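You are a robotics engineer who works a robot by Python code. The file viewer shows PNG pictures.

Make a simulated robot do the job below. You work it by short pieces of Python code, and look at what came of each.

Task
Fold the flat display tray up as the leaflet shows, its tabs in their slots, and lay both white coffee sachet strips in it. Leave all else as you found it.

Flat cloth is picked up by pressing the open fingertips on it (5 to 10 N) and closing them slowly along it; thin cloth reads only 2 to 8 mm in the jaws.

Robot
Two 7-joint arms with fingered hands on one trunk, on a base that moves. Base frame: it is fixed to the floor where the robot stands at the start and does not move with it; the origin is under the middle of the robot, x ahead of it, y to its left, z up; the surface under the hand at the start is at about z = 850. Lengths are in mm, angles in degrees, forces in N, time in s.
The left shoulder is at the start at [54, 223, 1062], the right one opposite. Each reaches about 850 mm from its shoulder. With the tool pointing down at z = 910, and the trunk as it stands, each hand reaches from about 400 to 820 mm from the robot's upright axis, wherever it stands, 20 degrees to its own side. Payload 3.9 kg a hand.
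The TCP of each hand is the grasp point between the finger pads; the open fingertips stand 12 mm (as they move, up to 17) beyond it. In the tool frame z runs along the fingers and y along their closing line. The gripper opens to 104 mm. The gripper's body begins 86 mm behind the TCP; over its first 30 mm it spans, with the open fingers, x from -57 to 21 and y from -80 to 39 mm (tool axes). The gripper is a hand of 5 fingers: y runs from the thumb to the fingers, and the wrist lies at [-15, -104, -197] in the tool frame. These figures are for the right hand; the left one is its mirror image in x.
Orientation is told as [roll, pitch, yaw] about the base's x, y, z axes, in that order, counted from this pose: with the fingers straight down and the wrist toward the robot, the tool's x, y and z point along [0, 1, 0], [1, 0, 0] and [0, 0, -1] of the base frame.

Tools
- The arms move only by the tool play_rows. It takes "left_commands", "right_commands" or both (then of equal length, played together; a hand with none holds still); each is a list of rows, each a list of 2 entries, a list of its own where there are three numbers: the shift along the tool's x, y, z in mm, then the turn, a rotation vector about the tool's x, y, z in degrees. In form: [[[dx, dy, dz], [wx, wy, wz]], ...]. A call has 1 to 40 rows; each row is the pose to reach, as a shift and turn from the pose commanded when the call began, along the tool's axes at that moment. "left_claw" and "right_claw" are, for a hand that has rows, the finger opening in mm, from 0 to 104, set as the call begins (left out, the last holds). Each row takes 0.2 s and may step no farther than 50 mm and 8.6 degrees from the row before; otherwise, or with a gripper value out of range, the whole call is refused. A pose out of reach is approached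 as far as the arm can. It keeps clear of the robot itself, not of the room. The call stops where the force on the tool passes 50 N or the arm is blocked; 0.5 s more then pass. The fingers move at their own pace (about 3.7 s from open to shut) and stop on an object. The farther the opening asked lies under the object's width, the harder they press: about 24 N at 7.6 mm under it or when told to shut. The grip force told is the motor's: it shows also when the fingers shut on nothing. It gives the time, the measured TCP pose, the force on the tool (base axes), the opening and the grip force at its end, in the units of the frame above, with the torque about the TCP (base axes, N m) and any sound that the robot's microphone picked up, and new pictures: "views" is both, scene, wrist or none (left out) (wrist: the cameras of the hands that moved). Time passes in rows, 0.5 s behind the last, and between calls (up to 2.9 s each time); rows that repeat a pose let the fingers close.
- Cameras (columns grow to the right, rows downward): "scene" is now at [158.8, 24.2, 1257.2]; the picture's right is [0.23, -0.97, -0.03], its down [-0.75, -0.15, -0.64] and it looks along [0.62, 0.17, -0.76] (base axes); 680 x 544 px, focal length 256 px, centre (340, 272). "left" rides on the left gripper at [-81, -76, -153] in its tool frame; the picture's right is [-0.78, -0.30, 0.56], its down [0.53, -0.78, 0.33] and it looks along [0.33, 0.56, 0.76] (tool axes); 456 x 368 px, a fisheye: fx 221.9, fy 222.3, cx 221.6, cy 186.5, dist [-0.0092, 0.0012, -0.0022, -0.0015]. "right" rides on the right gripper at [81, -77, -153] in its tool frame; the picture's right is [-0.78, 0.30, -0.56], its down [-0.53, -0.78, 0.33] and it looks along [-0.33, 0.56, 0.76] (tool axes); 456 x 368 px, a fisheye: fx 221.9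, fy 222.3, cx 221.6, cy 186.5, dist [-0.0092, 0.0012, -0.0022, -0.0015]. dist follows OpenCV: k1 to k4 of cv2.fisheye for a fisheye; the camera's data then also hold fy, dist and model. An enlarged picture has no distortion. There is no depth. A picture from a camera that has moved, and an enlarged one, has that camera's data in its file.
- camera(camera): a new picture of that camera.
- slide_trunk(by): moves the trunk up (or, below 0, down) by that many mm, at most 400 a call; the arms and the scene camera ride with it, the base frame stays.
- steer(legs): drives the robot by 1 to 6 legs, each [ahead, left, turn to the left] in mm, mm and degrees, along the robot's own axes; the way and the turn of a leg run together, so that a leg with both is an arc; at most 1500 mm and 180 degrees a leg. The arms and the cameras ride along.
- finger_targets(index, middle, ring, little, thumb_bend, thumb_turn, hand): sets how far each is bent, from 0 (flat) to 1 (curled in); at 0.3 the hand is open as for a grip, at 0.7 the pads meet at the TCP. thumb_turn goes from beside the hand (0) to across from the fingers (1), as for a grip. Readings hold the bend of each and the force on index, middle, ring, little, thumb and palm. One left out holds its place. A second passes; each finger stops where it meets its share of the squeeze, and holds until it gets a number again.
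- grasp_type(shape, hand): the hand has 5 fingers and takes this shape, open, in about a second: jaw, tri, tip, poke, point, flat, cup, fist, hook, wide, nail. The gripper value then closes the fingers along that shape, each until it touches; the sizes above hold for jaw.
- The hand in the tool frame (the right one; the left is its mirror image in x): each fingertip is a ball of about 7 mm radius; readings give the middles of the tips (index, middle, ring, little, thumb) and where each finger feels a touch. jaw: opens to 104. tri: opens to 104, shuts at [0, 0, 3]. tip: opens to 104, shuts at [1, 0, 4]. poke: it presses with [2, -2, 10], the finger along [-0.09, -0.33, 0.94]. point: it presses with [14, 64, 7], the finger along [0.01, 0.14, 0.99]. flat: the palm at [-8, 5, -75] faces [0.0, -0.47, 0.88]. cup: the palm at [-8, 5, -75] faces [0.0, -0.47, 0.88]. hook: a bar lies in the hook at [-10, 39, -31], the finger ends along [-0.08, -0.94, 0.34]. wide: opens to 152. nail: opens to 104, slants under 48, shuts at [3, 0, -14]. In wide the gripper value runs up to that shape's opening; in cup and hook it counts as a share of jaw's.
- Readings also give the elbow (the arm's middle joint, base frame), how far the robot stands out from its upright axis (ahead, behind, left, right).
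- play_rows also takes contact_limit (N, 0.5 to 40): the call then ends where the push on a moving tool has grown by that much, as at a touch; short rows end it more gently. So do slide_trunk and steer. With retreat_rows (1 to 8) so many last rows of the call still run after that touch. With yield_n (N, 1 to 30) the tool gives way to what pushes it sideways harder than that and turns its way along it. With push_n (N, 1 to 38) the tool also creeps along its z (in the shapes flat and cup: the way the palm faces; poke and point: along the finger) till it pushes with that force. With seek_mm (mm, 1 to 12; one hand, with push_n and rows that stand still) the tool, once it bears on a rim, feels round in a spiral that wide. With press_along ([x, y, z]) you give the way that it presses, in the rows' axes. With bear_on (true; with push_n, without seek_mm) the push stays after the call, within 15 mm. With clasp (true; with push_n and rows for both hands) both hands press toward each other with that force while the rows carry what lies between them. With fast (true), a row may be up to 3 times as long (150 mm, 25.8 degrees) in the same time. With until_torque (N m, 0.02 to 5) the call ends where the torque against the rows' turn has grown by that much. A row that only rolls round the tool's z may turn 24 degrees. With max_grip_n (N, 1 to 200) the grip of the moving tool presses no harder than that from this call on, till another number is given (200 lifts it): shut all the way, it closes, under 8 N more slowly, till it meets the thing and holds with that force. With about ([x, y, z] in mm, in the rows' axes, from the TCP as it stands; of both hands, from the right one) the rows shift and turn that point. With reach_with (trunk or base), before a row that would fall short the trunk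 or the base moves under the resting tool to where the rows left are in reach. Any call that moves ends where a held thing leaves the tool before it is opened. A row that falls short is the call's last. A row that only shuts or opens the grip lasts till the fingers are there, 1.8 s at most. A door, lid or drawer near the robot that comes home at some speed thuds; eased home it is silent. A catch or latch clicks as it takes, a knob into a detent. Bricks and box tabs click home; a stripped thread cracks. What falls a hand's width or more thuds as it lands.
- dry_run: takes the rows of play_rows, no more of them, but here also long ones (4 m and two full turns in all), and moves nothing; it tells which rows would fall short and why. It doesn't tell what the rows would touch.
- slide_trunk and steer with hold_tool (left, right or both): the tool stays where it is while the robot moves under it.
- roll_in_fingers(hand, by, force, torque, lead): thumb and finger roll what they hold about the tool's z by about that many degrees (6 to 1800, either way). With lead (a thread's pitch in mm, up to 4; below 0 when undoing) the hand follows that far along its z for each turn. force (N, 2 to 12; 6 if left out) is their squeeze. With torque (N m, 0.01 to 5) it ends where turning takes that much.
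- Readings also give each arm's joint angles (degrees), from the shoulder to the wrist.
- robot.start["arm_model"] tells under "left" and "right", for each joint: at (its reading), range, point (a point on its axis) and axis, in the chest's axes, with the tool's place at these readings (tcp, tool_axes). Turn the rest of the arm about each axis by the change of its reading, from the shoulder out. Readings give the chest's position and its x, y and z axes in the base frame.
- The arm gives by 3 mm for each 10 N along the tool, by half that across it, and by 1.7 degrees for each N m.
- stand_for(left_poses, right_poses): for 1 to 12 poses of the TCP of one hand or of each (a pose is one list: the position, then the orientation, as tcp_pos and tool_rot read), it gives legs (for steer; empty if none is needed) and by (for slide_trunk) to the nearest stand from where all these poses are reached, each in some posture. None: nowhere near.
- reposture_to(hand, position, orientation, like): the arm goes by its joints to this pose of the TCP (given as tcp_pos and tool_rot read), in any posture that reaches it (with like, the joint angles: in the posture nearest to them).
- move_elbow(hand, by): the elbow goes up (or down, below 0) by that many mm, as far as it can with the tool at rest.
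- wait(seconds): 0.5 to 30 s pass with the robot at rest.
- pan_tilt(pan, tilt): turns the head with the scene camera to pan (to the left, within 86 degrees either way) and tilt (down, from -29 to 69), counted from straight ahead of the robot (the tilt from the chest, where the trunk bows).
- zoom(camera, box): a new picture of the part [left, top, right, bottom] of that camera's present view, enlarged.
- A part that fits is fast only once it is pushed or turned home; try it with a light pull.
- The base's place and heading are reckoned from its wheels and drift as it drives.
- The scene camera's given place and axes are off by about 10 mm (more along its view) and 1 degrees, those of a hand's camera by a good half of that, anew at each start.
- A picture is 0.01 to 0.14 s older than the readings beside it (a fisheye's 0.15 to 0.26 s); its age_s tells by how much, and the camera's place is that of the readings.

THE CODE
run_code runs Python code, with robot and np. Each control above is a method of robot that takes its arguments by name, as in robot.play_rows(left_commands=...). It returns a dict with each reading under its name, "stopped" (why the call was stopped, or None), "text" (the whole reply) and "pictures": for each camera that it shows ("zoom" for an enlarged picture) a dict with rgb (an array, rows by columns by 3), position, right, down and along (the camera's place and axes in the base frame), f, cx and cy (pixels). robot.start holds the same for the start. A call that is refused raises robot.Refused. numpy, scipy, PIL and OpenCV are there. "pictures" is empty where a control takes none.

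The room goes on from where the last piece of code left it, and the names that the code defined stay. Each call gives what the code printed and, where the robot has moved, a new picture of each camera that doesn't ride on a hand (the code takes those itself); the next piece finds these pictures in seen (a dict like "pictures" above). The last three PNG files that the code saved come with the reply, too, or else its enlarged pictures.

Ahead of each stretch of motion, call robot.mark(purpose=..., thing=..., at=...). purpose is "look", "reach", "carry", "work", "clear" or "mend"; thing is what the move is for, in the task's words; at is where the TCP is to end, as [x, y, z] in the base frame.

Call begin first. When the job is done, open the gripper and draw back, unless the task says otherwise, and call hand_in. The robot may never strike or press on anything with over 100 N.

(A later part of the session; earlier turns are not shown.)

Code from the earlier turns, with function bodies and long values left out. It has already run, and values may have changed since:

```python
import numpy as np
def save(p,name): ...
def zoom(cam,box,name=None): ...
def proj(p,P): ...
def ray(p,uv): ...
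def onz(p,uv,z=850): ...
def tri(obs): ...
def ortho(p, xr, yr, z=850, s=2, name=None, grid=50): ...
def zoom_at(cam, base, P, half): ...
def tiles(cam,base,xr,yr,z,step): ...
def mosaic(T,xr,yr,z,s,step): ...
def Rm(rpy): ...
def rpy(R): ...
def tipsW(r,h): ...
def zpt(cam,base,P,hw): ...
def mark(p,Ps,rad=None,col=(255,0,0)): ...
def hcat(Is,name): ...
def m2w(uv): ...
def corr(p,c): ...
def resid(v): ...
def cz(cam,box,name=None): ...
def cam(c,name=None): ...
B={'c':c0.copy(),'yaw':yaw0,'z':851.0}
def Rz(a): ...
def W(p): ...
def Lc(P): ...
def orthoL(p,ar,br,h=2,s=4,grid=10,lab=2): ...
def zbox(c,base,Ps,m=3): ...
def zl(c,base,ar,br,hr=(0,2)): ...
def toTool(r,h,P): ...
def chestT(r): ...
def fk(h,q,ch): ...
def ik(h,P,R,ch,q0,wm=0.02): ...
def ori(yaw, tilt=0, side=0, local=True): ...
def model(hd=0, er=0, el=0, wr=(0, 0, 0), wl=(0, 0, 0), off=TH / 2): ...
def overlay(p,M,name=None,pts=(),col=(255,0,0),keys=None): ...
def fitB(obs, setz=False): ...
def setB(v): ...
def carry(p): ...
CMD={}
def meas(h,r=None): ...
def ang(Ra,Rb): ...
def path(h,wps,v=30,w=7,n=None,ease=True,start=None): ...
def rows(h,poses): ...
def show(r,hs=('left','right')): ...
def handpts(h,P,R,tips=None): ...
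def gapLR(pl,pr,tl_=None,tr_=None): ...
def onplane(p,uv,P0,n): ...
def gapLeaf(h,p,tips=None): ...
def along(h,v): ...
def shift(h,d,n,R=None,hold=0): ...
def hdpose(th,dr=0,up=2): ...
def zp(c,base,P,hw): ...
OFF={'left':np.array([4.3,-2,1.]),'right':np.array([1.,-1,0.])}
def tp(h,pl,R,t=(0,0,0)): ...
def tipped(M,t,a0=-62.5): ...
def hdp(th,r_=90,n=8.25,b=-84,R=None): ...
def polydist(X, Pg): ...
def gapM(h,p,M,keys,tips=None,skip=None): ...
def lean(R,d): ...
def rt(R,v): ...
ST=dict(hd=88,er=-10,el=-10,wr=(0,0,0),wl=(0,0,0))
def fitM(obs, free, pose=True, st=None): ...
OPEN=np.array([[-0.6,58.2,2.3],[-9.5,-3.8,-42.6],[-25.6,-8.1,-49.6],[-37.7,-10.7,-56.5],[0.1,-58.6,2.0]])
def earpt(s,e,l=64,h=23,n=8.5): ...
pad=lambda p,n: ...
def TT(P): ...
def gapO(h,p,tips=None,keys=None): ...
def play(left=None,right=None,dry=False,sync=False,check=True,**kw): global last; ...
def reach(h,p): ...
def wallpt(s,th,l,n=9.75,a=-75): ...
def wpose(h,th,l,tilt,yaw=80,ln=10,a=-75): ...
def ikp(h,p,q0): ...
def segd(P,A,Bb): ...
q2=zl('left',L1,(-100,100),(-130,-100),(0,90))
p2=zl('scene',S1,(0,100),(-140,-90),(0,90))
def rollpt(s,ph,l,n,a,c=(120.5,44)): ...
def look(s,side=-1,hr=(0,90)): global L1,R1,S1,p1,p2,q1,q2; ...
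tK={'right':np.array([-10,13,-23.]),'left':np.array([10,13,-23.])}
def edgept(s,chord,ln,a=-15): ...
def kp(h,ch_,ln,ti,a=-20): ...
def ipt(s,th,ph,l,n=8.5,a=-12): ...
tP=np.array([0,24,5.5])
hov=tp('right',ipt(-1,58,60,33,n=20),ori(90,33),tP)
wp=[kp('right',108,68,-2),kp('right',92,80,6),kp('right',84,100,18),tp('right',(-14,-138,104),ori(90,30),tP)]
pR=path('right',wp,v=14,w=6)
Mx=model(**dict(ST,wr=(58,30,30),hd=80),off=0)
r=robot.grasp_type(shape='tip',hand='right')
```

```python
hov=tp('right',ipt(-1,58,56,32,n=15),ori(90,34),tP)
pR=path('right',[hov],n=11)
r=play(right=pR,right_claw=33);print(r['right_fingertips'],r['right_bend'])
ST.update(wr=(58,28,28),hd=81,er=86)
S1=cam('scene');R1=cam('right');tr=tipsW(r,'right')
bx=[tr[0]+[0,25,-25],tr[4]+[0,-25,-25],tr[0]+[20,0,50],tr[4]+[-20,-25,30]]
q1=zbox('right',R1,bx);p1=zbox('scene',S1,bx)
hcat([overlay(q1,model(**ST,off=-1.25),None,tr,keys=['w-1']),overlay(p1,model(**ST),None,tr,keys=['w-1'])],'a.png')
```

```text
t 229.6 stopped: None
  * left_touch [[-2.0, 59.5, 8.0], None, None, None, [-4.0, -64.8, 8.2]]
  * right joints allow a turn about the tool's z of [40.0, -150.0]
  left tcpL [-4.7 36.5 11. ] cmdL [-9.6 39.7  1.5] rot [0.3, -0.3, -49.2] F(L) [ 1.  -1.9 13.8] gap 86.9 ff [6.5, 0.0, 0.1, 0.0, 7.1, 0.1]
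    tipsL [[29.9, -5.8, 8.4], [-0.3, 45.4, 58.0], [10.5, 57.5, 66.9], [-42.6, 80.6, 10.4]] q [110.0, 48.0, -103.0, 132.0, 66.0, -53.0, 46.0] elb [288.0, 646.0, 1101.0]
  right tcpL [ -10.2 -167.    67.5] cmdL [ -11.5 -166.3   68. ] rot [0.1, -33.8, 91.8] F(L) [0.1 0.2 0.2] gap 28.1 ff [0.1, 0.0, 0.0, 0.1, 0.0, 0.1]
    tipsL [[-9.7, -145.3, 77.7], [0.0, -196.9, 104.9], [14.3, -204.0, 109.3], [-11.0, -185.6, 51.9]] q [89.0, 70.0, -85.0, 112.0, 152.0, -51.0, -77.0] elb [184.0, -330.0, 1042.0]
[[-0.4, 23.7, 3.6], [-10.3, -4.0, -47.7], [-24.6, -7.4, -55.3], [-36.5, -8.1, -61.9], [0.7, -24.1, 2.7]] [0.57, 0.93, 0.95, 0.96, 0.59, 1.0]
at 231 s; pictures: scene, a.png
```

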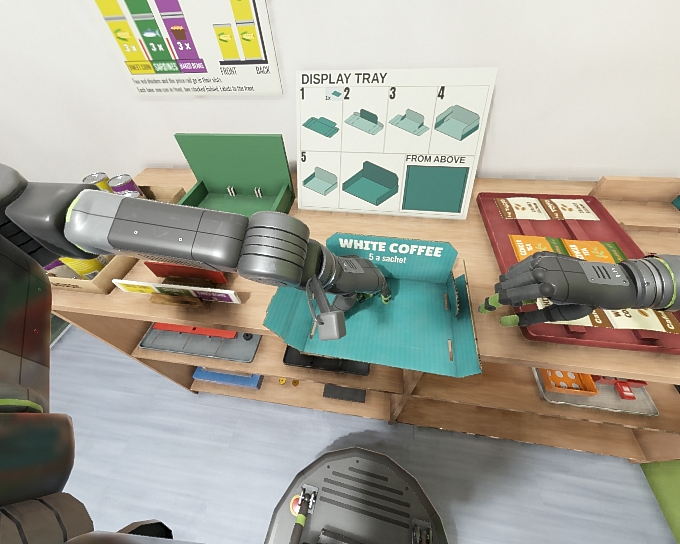

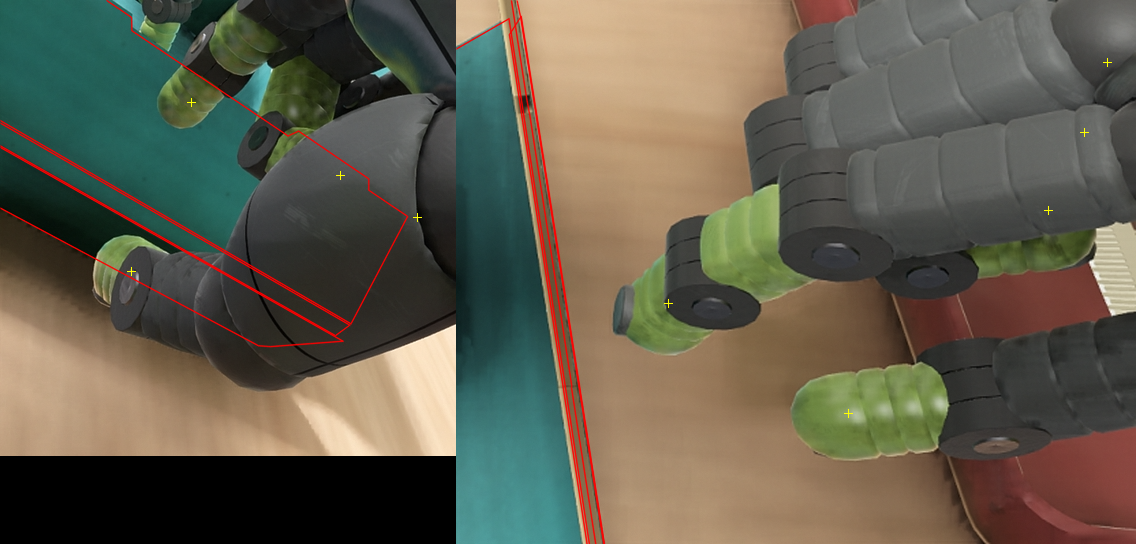

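```python
tP=np.array([0,24,3.7])
def ip(h,th,ph,l,n,ti,t=None):
    s=1 if h=='left' else -1
    return tp(h,ipt(s,th,ph,l,n=n),ori(-s*90,ti),tP if t is None else t)
stageA=((58,56,31,9.5,34),(68,63,31,9.3,33),(77,72,31,9,32),(82,84,30.5,8,30),(84,96,29.5,7,28),(87,113,28,6.5,26))
wp=[ip('right',*x) for x in stageA]
print([Lc(p[0]+p[1]@[0,-24,2.7]).round(1).tolist() for p in wp])
pR=path('right',wp,v=9,w=4)
robot.mark(purpose='work',thing='right inner wall of the display tray',at=W((-12,-119,24)).round().tolist())
r=play(right=pR+[pR[-1]],contact_limit=12)
look(dict(ST,wr=(87,56,56),hd=85,er=90),hr=(0,50))
```

```text
[[-11.5, -179.1, 47.7], [-11.5, -162.3, 48.9], [-11.5, -146.5, 45.3], [-11.5, -137.0, 38.2], [-11.5, -133.8, 31.2], [-11.5, -132.5, 21.4]]
t 235.0 stopped: None
  * left_touch [[-2.9, 58.1, 8.9], None, None, None, [-5.0, -65.0, 8.4]]
  * right_touch [[0.4, 20.3, 7.9], None, None, None, None]
  * right joints allow a turn about the tool's z of [30.0, -160.0]
  left tcpL [-4.9 36.7 11.4] cmdL [-9.6 39.7  1.5] rot [0.5, -0.7, -49.1] F(L) [ 0.5 -1.4 13.7] gap 86.2 ff [7.1, 0.0, 0.1, 0.1, 6.9, 0.0]
    tipsL [[27.2, -5.9, 8.9], [-0.8, 45.8, 58.4], [9.9, 57.9, 67.3], [-42.6, 81.6, 9.7]] q [109.0, 48.0, -103.0, 133.0, 65.0, -53.0, 46.0] elb [289.0, 648.0, 1102.0]
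  right tcpL [ -10.4 -110.5   34.1] cmdL [ -11.5 -112.1   34.4] rot [0.0, -26.2, 92.1] F(L) [-0.5  0.3  3.8] gap 31.5 ff [3.4, 0.0, 0.0, 0.0, 0.0, 0.0]
    tipsL [[-10.0, -87.6, 41.3], [-0.1, -135.1, 75.1], [14.2, -141.5, 80.5], [-11.1, -130.9, 21.0]] q [94.0, 61.0, -93.0, 116.0, 139.0, -41.0, -65.0] elb [230.0, -305.0, 1045.0]
at 237 s; pictures: scene, a.png, b.png, c.png
```

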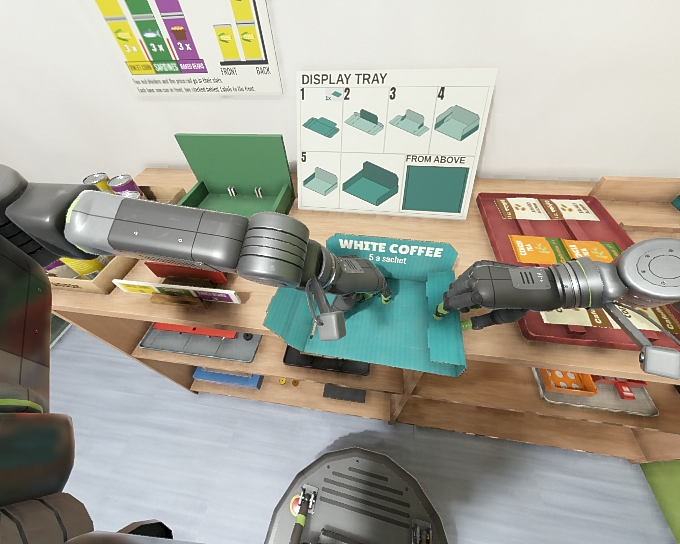

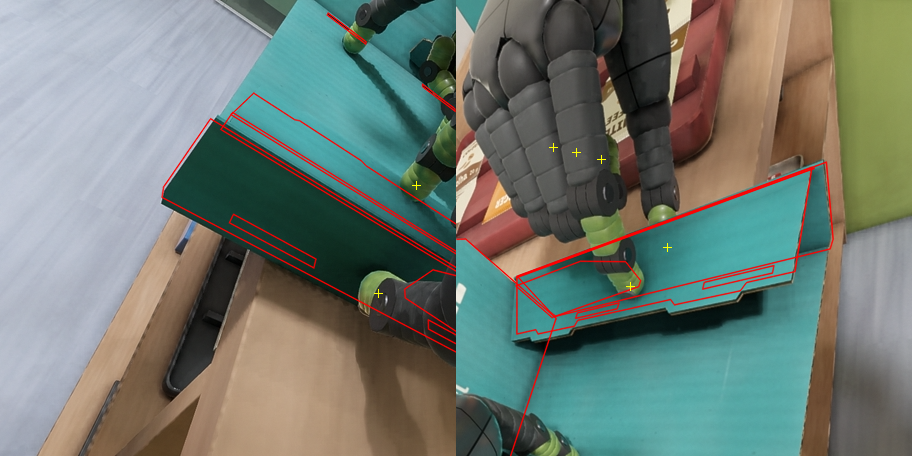

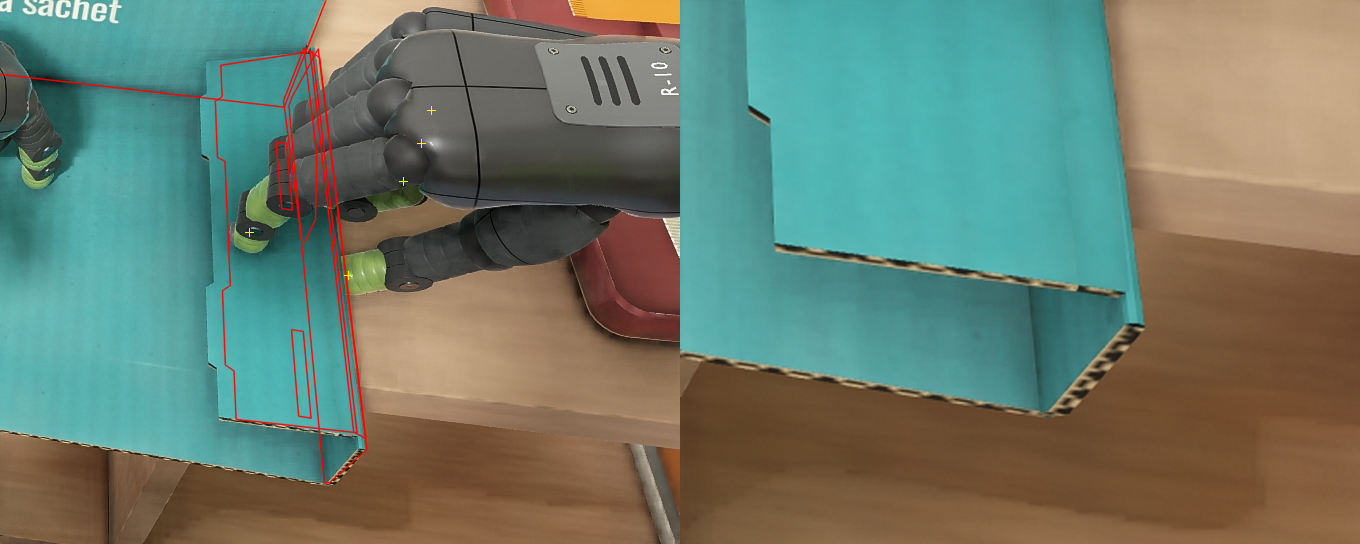

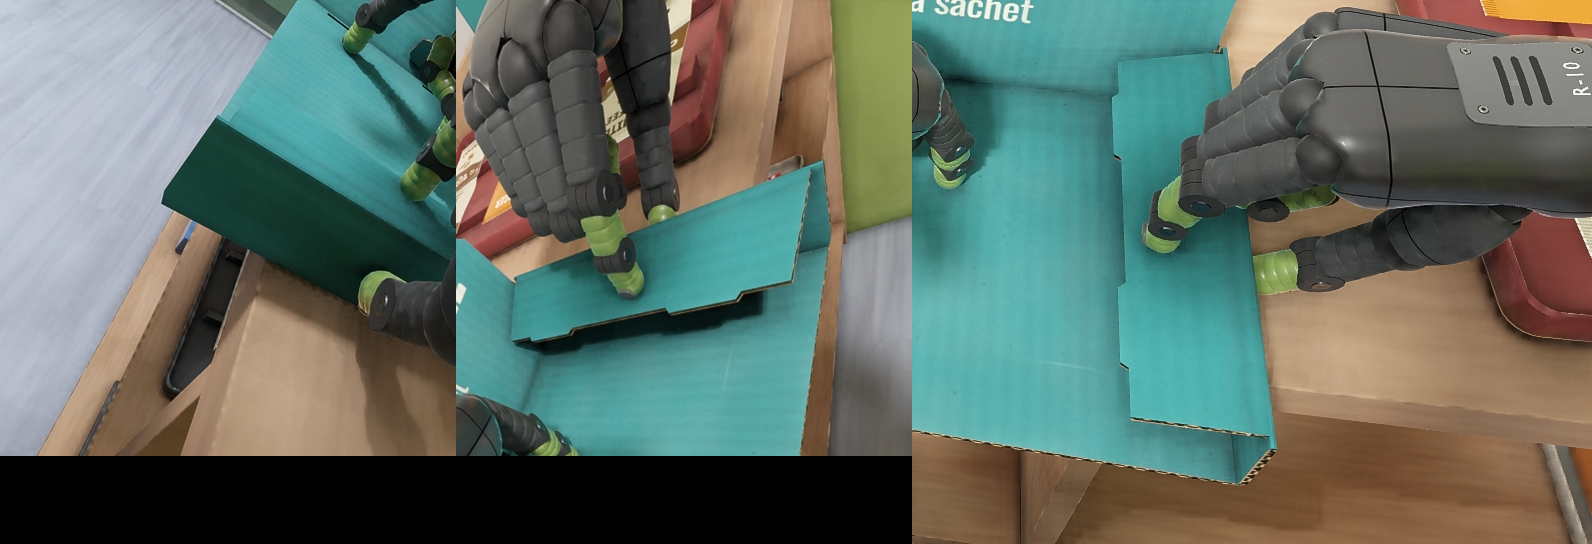

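```python
OFF['right']=np.array([0.5,-1.3,-0.5])
def mp(h,x,z,ti,a=-12):
    s=1 if h=='left' else -1
    return tp(h,(a,s*(121.5-x),z),ori(-s*90,ti),(0,0,3.3))
pR=[mp('right',11,29.8,17.8),mp('right',10,27.6,9.6),mp('right',8.6,25.3,1.4)]
r=play(right=pR+[pR[-1]],right_claw=22)
print(r['right_fingertips'],r['right_grasp_force'])
look(dict(ST,wr=(89,88,60),hd=85,er=90),hr=(0,50))
```

```text
t 240.5 stopped: None
  * left_touch [[-3.3, 57.8, 9.2], None, None, None, [-4.3, -63.0, 8.5]]
  * right_touch [[1.2, 17.1, 7.2], None, None, None, [-0.5, -10.0, 1.3]]
  * right joints allow a turn about the tool's z of [210.0, -170.0]
  left tcpL [-5.3 37.7 10.8] cmdL [-9.6 39.7  1.5] rot [0.4, -0.6, -49.3] F(L) [ 0.8 -2.3 14.5] gap 86.6 ff [6.7, 0.0, 0.0, 0.0, 8.0, 0.0]
    tipsL [[28.2, -4.1, 7.0], [-1.0, 46.8, 57.8], [9.8, 58.8, 66.7], [-41.7, 81.3, 8.6]] q [109.0, 47.0, -103.0, 132.0, 65.0, -52.0, 46.0] elb [288.0, 647.0, 1102.0]
  right tcpL [ -11.4 -112.8   30.8] cmdL [ -11.5 -114.3   28.1] rot [-0.3, -1.4, 92.0] F(L) [-0.1  3.5  4.7] gap 28.9 ff [6.4, 0.0, 0.1, 0.0, 1.2, 0.0]
    tipsL [[-10.9, -94.1, 29.1], [-2.7, -118.1, 80.1], [13.2, -119.4, 89.9], [-11.4, -129.1, 28.5]] q [114.0, 49.0, -106.0, 117.0, 118.0, -48.0, -36.0] elb [273.0, -264.0, 1120.0]
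[[-0.4, 18.6, 2.2], [-8.9, -4.1, -49.4], [-24.9, -5.2, -59.1], [-37.4, -7.8, -63.7], [0.0, -16.4, 1.9]] 5.2
at 242 s; pictures: scene, a.png, b.png, c.png
```

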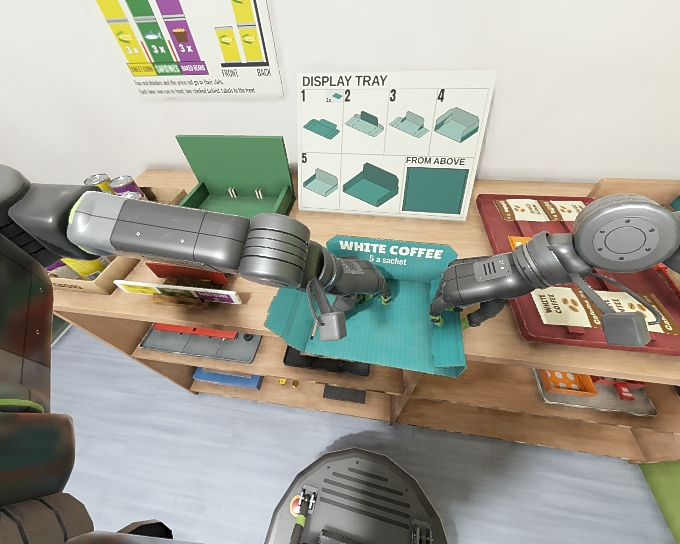

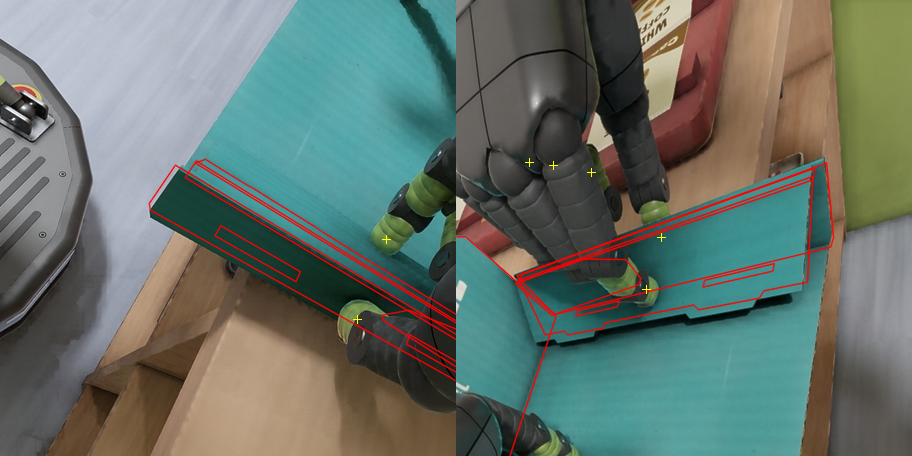

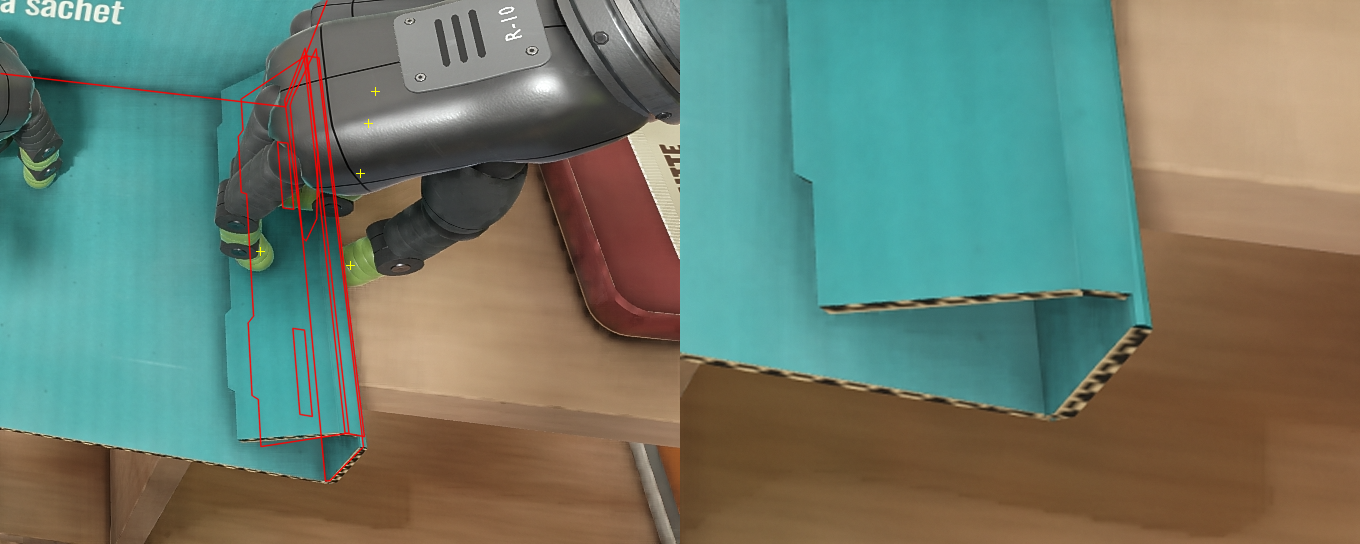

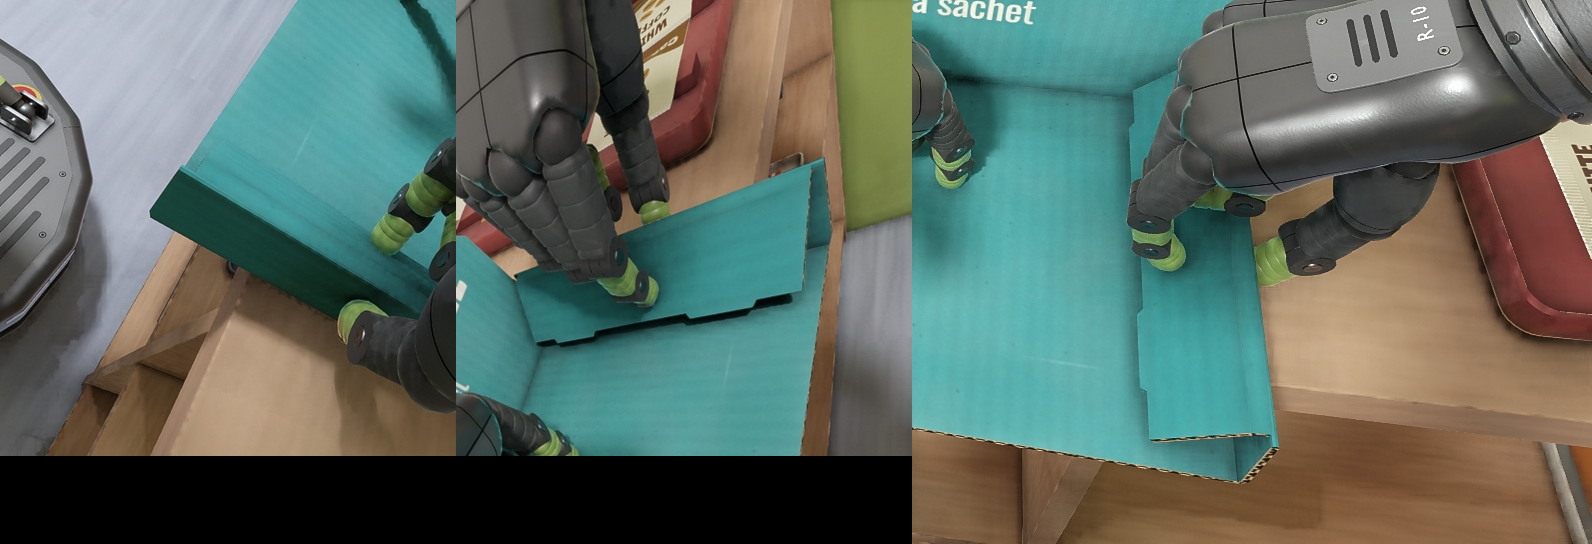

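```python
pR=[mp('right',7,22.5,-7),mp('right',5,20.7,-15.4),mp('right',3,20,-23.8)]
r=play(right=pR+[pR[-1]]*3,right_claw=7)
print(r['right_fingertips'],r['right_grasp_force'])
look(dict(ST,wr=(90,90,90),hd=87,er=90),hr=(0,50))
```

```text
t 246.0 stopped: None
  * left_mean force [1.23, -4.21, 14.32]
  * left_touch [[-1.7, 56.7, 9.0], None, None, None, [-4.0, -63.3, 7.5]]
  * right_mean force [-1.47, 8.17, 9.67]
  * right_touch [[1.0, 19.4, 10.1], None, None, None, [-0.5, -11.2, -2.2]]
  * right joints allow a turn about the tool's z of [150.0, -150.0]
  left tcpL [-6.  37.8 10.9] cmdL [-9.6 39.7  1.5] rot [0.3, -0.6, -49.2] F(L) [ 0.4 -3.4 15. ] gap 86.9 ff [6.2, 0.0, 0.0, 0.0, 8.3, 0.0]
    tipsL [[27.6, -4.0, 7.1], [-1.7, 46.8, 57.9], [9.1, 58.9, 66.8], [-42.5, 81.2, 8.7]] q [110.0, 47.0, -103.0, 133.0, 66.0, -53.0, 46.0] elb [288.0, 646.0, 1105.0]
  right tcpL [ -10.6 -113.4   27.5] cmdL [ -11.5 -118.5   22.5] rot [-0.4, 23.1, 91.7] F(L) [-0.4  7.1 10.5] gap 27.4 ff [13.5, 0.0, 0.0, 0.0, 1.7, 0.0]
    tipsL [[-10.1, -97.1, 18.2], [-1.7, -97.7, 75.9], [14.0, -95.1, 84.1], [-10.7, -129.2, 32.2]] q [124.0, 32.0, -113.0, 114.0, 111.0, -61.0, -19.0] elb [318.0, -187.0, 1178.0]
[[-0.4, 18.6, 2.2], [-9.2, -4.5, -50.6], [-24.9, -5.2, -59.1], [-36.2, -7.3, -65.2], [0.0, -16.4, 1.9]] 5.1
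at 248 s; pictures: scene, a.png, b.png, c.png
```

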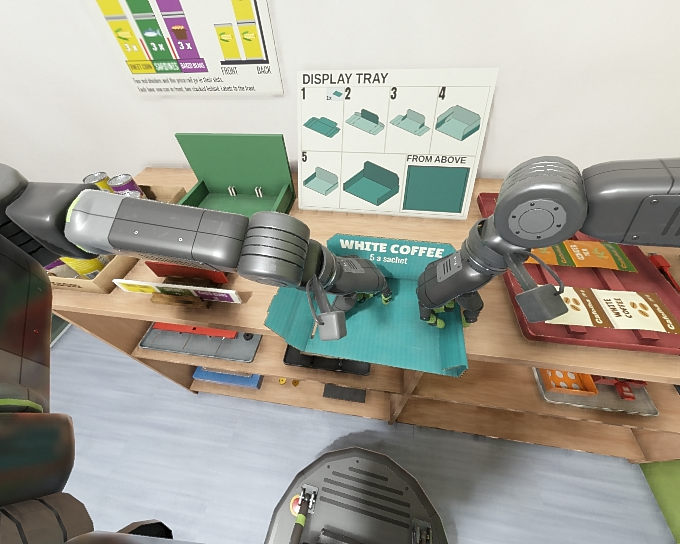

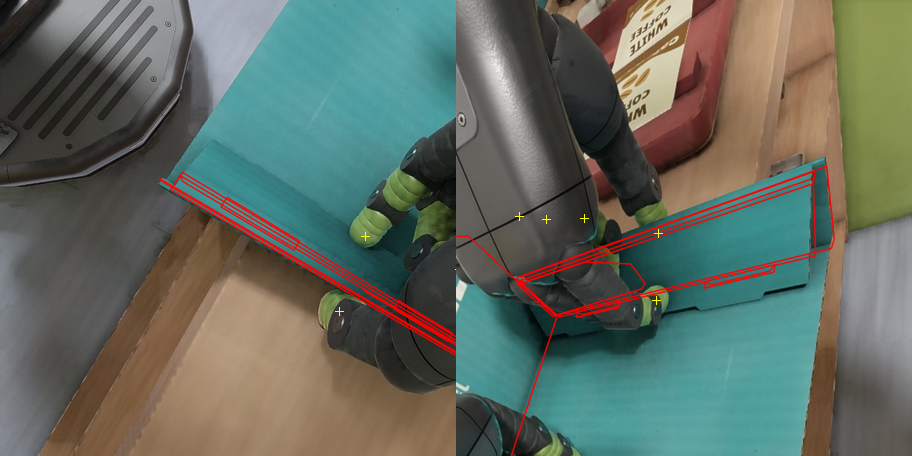

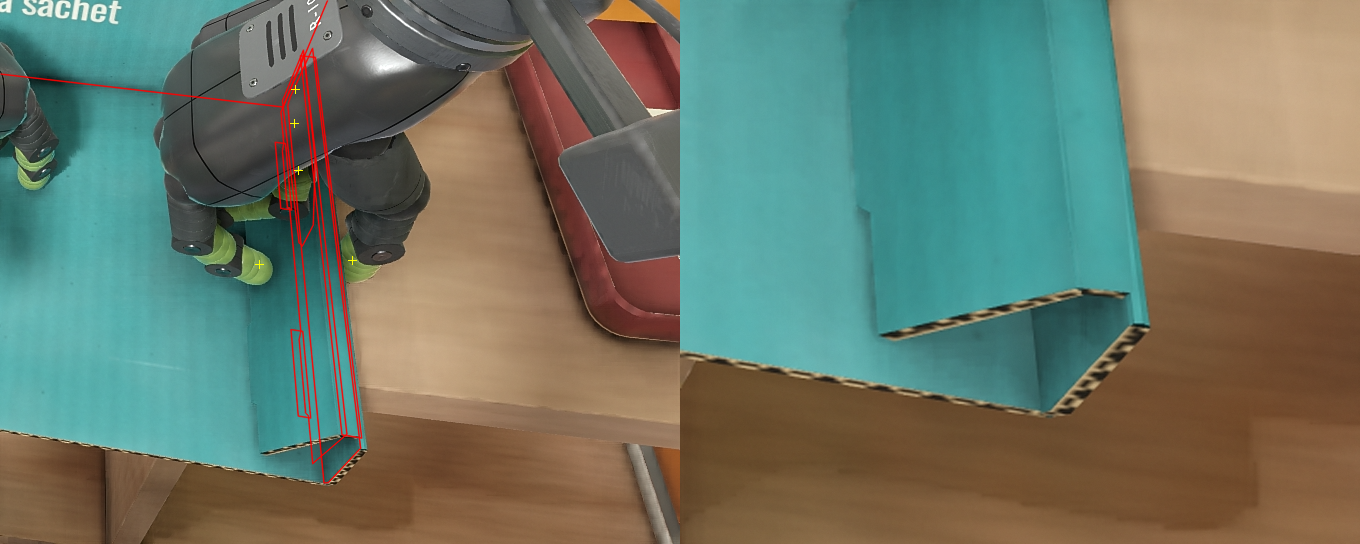

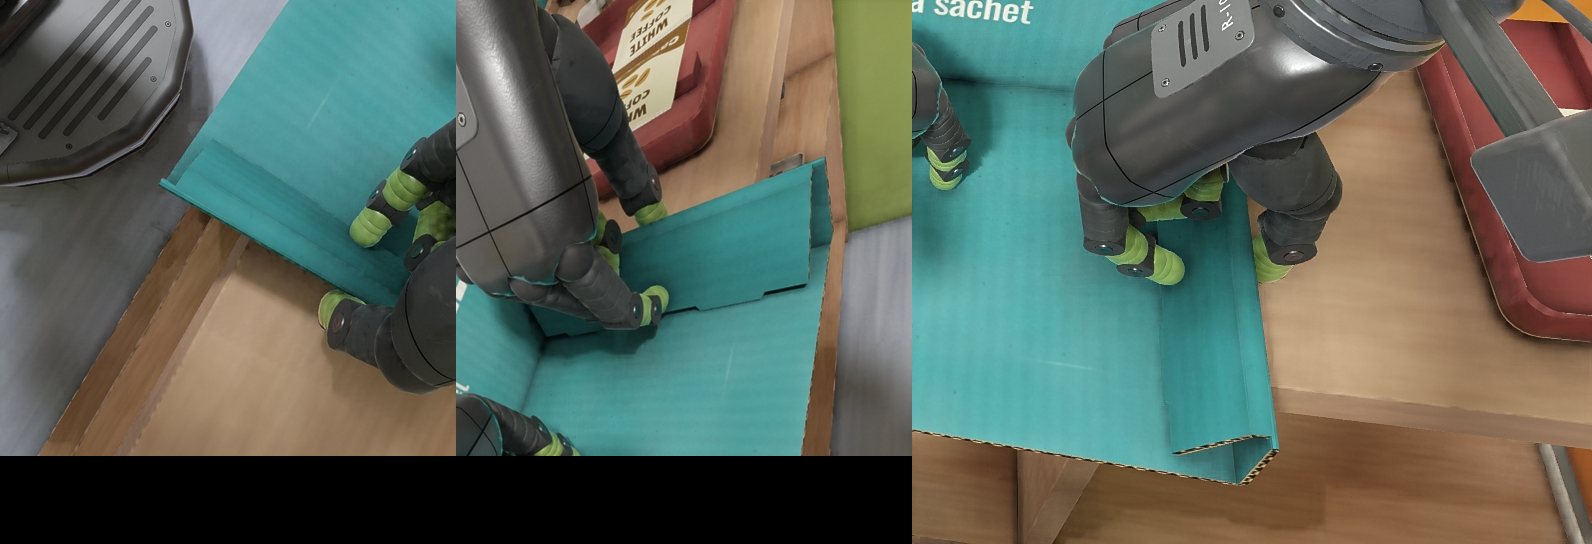

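```python
pR=[mp('right',3.3,23,-23),mp('right',3.5,25.5,-22)]
r=play(right=pR+[pR[-1]]*5,right_claw=0,max_grip_n=26)
print(r['right_fingertips'],r['right_grasp_force'],r['right_bend'])
look(dict(ST,wr=(90,90,90),hd=87,er=90),hr=(0,50))
```

```text
t 251.6 stopped: None
  * left_mean force [-0.12, -2.93, 14.15]
  * left_touch [[-2.3, 57.6, 8.5], None, None, None, [-4.9, -63.1, 8.9]]
  * right_mean force [-0.6, 5.36, 2.26]
  * right_touch [[0.7, 18.5, 8.5], None, None, None, [0.0, -9.6, -0.8]]
  * right joints allow a turn about the tool's z of [150.0, -150.0]
  left tcpL [-5.8 37.3 11. ] cmdL [-9.6 39.7  1.5] rot [0.3, -0.7, -49.3] F(L) [ 0.6 -3.1 14.8] gap 86.3 ff [7.2, 0.0, 0.0, 0.1, 7.2, 0.0]
    tipsL [[27.4, -3.4, 7.1], [-1.5, 46.5, 58.0], [9.3, 58.6, 66.8], [-42.3, 80.9, 8.7]] q [110.0, 48.0, -103.0, 133.0, 66.0, -53.0, 46.0] elb [286.0, 647.0, 1102.0]
  right tcpL [ -10.5 -114.1   30.2] cmdL [ -11.5 -118.1   28.1] rot [-0.4, 21.9, 91.6] F(L) [1.  4.8 2.7] gap 26.9 ff [6.6, 0.0, 0.0, 0.0, 0.5, 0.0]
    tipsL [[-10.1, -96.1, 19.4], [-1.6, -99.4, 78.9], [14.1, -97.0, 87.1], [-11.2, -129.8, 34.3]] q [124.0, 33.0, -112.0, 114.0, 111.0, -60.0, -19.0] elb [312.0, -190.0, 1174.0]
[[-0.3, 20.7, 3.3], [-9.2, -4.5, -50.6], [-24.9, -5.2, -59.1], [-36.2, -7.3, -65.2], [0.6, -16.1, 2.0]] 4.9 [0.59, 0.96, 0.97, 0.99, 0.62, 1.0]
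at 254 s; pictures: scene, a.png, b.png, c.png
```

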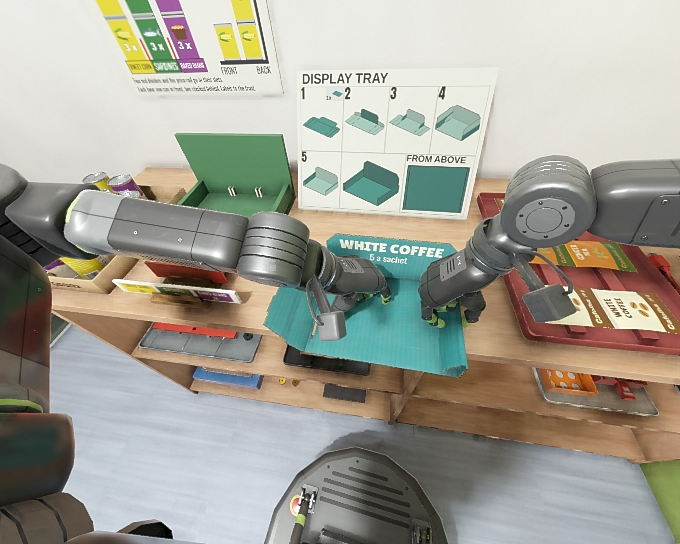

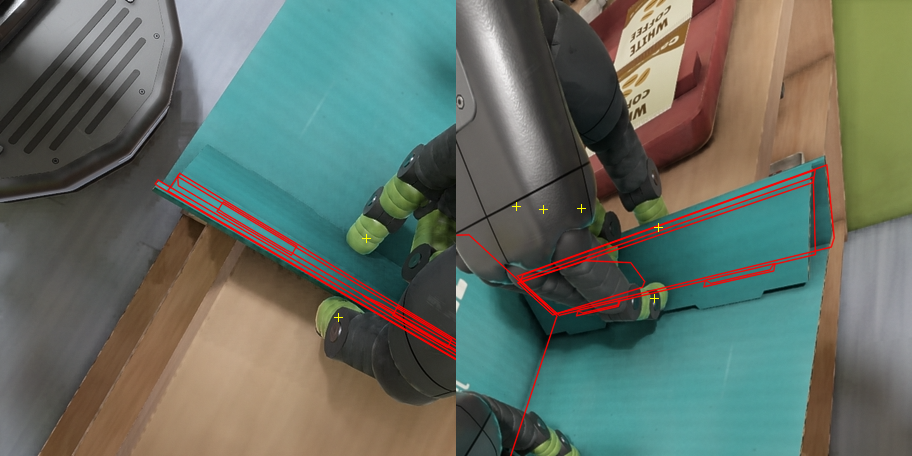

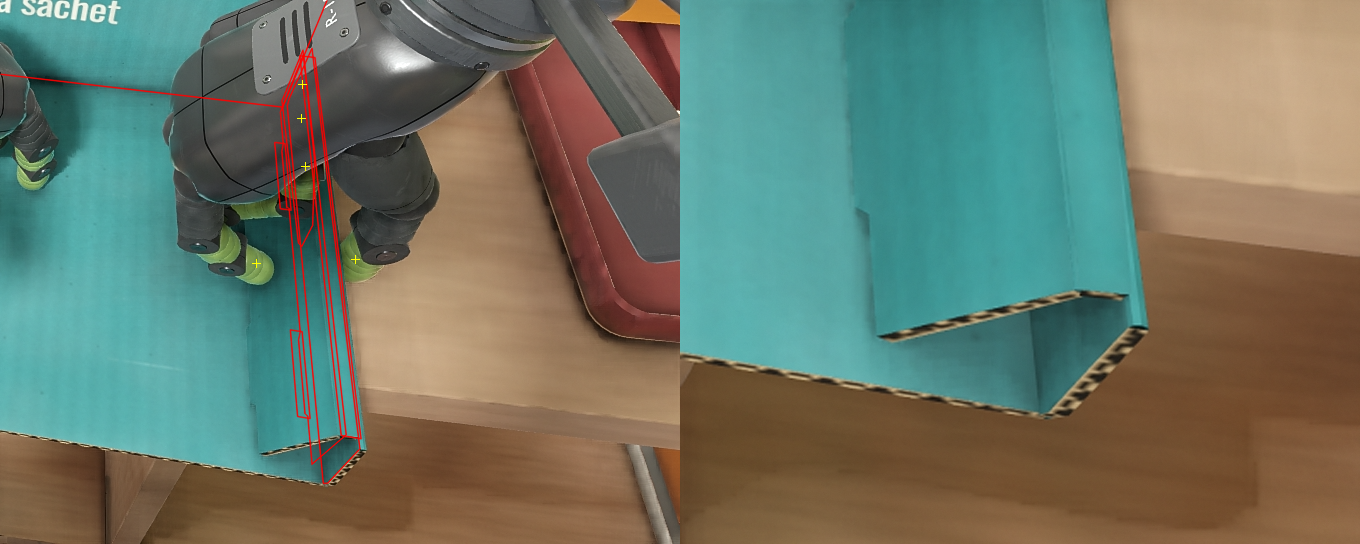

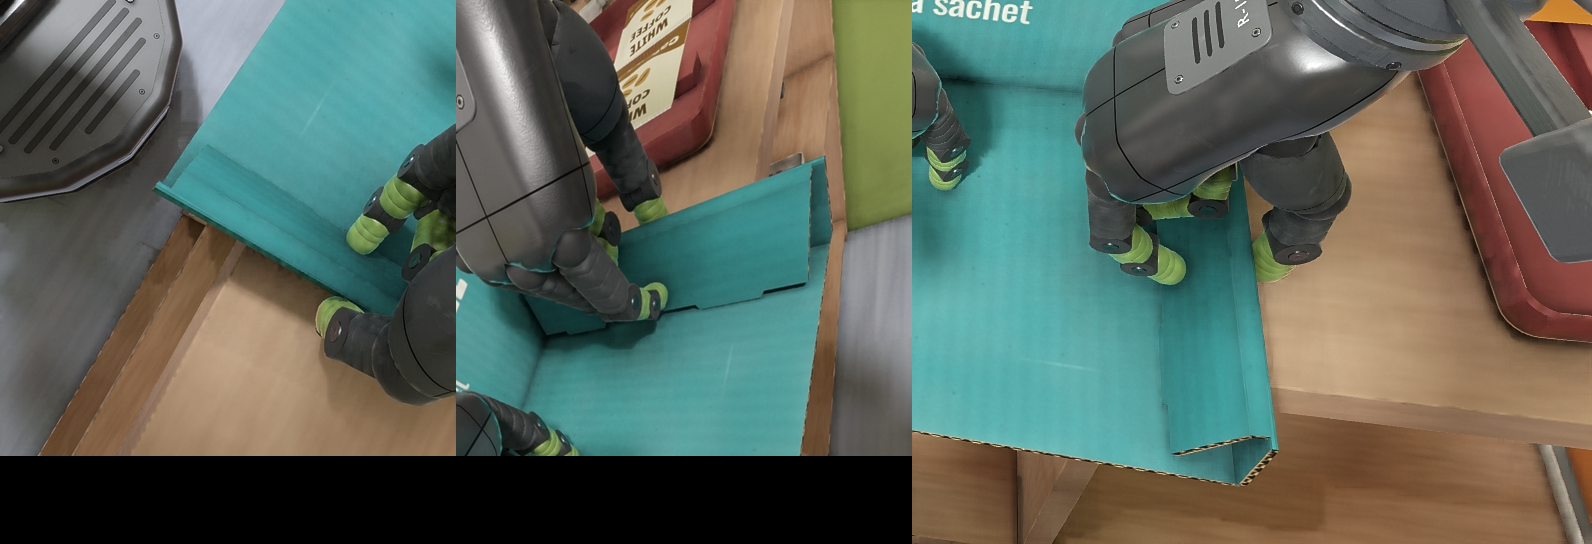

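```python
for n,uv,a in(('base crease',(1047-680,414),-89.7),('K1 outer wall end',(1141-680,327),-91.2),('K1 strip',(1128-680,297),-87),('K2',(1083-680,293),-87),('edge',(881-680,338),-83.8)):
    print(n,Lc(onplane(p2,uv,W((a,0,0)),Rz(B['yaw'])[:,0])).round(1))
print(Lc(tri([(p2,(876-680,337)),(q2,(806-456,285))])[0]),Lc(tri([(p2,(1136-680,326)),(q2,(826-456,159))])[0]))
r=robot.finger_targets(hand='right',index=0.74,thumb_bend=0.72);last=r;show(r)
print(r['right_fingertips'],r['right_grasp_force'],r['right_bend'])
look(dict(ST,wr=(90,90,90),hd=87,er=90),hr=(0,50))
```

```text
base crease [ -89.7 -121.3    0.8]
K1 outer wall end [ -91.2 -121.5   41.8]
K1 strip [ -87.  -120.5   41.1]
K2 [ -87. -115.   40.]
edge [-83.8 -97.3   4.2]
[-83.23 -96.59   5.42] [ -91.65 -120.04   44.54]
t 256.5 stopped: None
  * left_mean force [0.25, -1.97, 14.89]
  * left_touch [[-3.2, 57.4, 9.9], None, None, None, [-4.0, -62.6, 8.1]]
  * right_mean force [1.28, 3.47, 6.84]
  * right_touch [[2.0, 19.5, 9.4], None, None, None, [2.2, -8.8, -4.0]]
  left tcpL [-5.7 37.3 11. ] cmdL [-9.6 39.7  1.5] rot [0.3, -0.8, -49.2] F(L) [-0.4 -1.1 15.3] gap 86.9 ff [8.1, 0.0, 0.0, 0.0, 7.1, 0.1]
    tipsL [[27.5, -3.4, 7.2], [-1.5, 46.6, 58.0], [9.3, 58.7, 66.8], [-42.2, 80.8, 8.6]] q [109.0, 48.0, -103.0, 133.0, 65.0, -53.0, 46.0] elb [286.0, 647.0, 1102.0]
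  right tcpL [  -8.8 -115.    32.9] cmdL [ -11.5 -118.1   28.1] rot [-0.6, 21.8, 91.3] F(L) [2.7 2.8 8.8] gap 19.5 ff [9.6, 0.1, 0.0, 0.0, 6.3, 0.0]
    tipsL [[-11.2, -96.5, 19.6], [0.1, -100.5, 81.6], [15.7, -98.2, 89.9], [-9.7, -129.7, 32.7]] q [124.0, 33.0, -112.0, 114.0, 111.0, -60.0, -19.0] elb [315.0, -195.0, 1178.0]
[[2.7, 22.1, 5.5], [-9.2, -4.5, -50.6], [-24.9, -5.2, -59.1], [-36.2, -7.3, -65.2], [0.8, -13.5, 5.6]] 7.6 [0.57, 0.96, 0.97, 0.99, 0.7, 1.0]
at 258 s; pictures: scene, a.png, b.png, c.png
```

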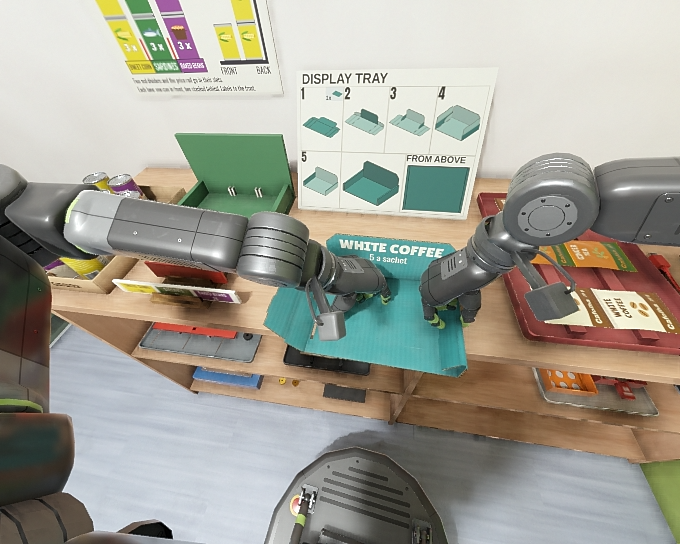

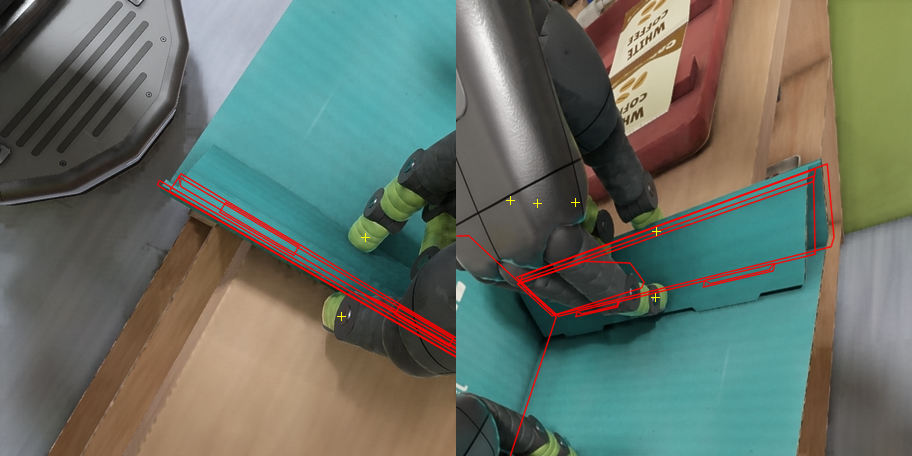

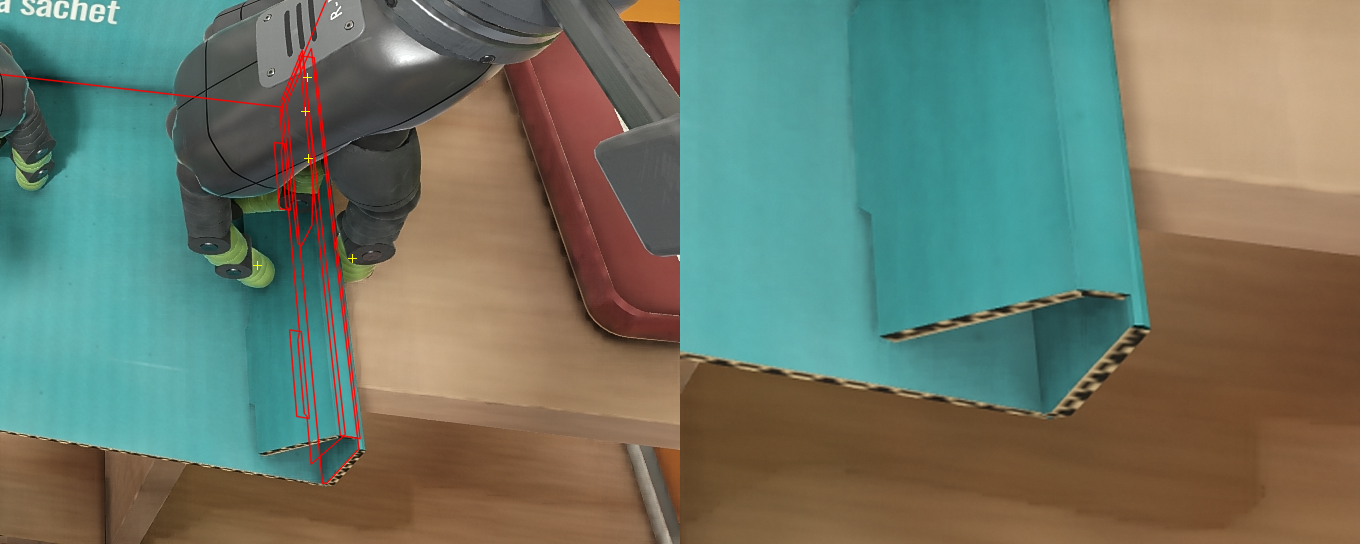

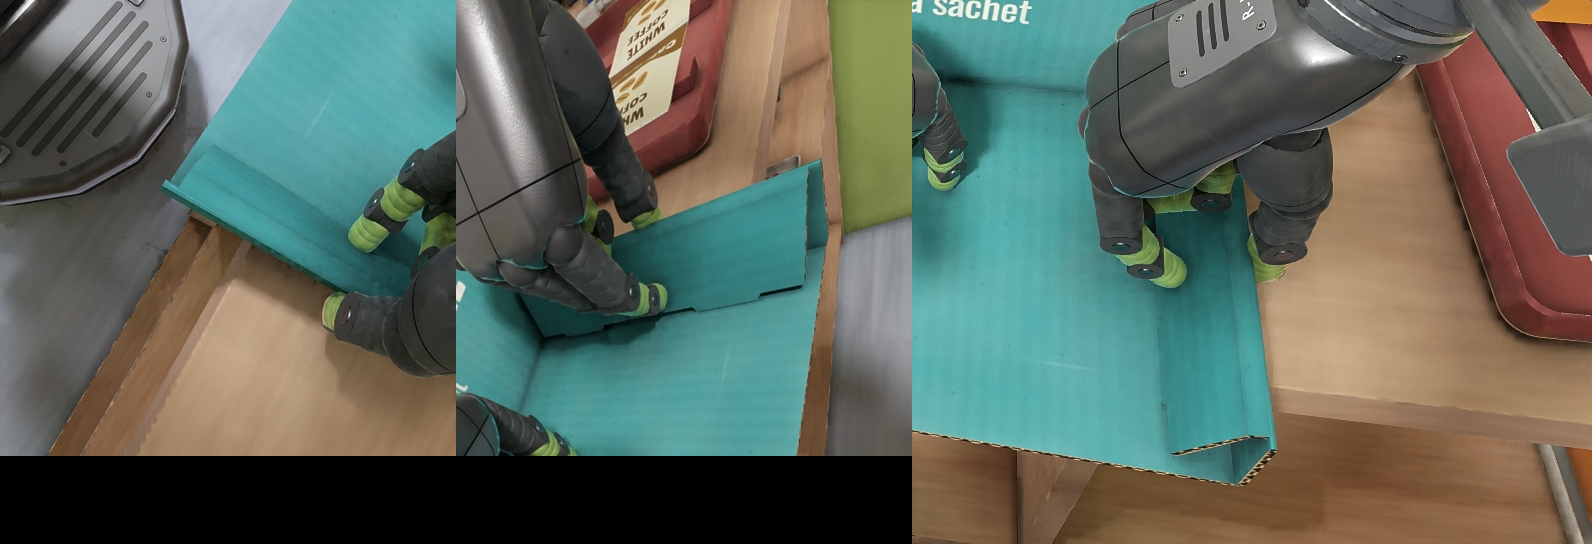

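```python
P,R=CMD['right'];d=lambda b,h:(P+Rz(B['yaw'])@np.array([0,b,h],float),R)
pR=path('right',[d(-4,5),d(-12,7.5),d(-22,8)],n=9,ease=False)
r=play(right=pR+[pR[-1]]*2,contact_limit=18)
print(r['right_fingertips'],r['right_grasp_force'],r['right_bend'])
look(dict(ST,wr=(90,90,90),hd=87,er=90),hr=(0,50))
```

```text
t 263.4 stopped: stopped in row 10 (right hand): the held thing left the tool; the commanded pose is now the measured one
  * left_touch [[-0.9, 51.3, 11.5], None, None, None, None]
  * right_touch [[4.4, 20.6, 9.1], None, None, None, [1.0, -4.9, -1.6]]
  * right joints allow a turn about the tool's z of [170.0, -160.0]
  * stopped in row 10 (right hand) the held thing left the tool; the commanded pose is now the measured one
  left tcpL [-4.3 35.3 13.5] cmdL [-9.6 39.7  1.5] rot [0.0, -0.7, -49.5] F(L) [ 0.9 -0.8  1.9] gap 87.0 ff [1.9, 0.0, 0.0, 0.0, 0.1, 0.0]
    tipsL [[26.7, -3.5, 9.5], [0.2, 44.6, 60.4], [11.1, 56.6, 69.2], [-38.2, 80.2, 11.7]] q [110.0, 47.0, -102.0, 133.0, 66.0, -52.0, 46.0] elb [290.0, 646.0, 1101.0]
  right tcpL [  -8.7 -136.    38.7] cmdL [  -8.2 -135.    37.7] rot [-0.4, 21.5, 91.4] F(L) [ 0.8  0.4 -0.4] gap 18.6 ff [3.7, 0.1, 0.0, 0.0, 3.1, 0.0]
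    tipsL [[-13.1, -115.9, 24.1], [0.3, -121.7, 87.5], [16.0, -119.4, 95.8], [-10.3, -146.4, 38.8]] q [124.0, 37.0, -111.0, 115.0, 112.0, -62.0, -22.0] elb [300.0, -212.0, 1174.0]
[[4.7, 24.0, 6.2], [-9.2, -4.5, -50.6], [-24.9, -5.2, -59.1], [-36.2, -7.3, -65.2], [1.5, -9.8, 3.7]] 3.8 [0.55, 0.96, 0.97, 0.99, 0.72, 1.0]
at 265 s; pictures: scene, a.png, b.png, c.png
```

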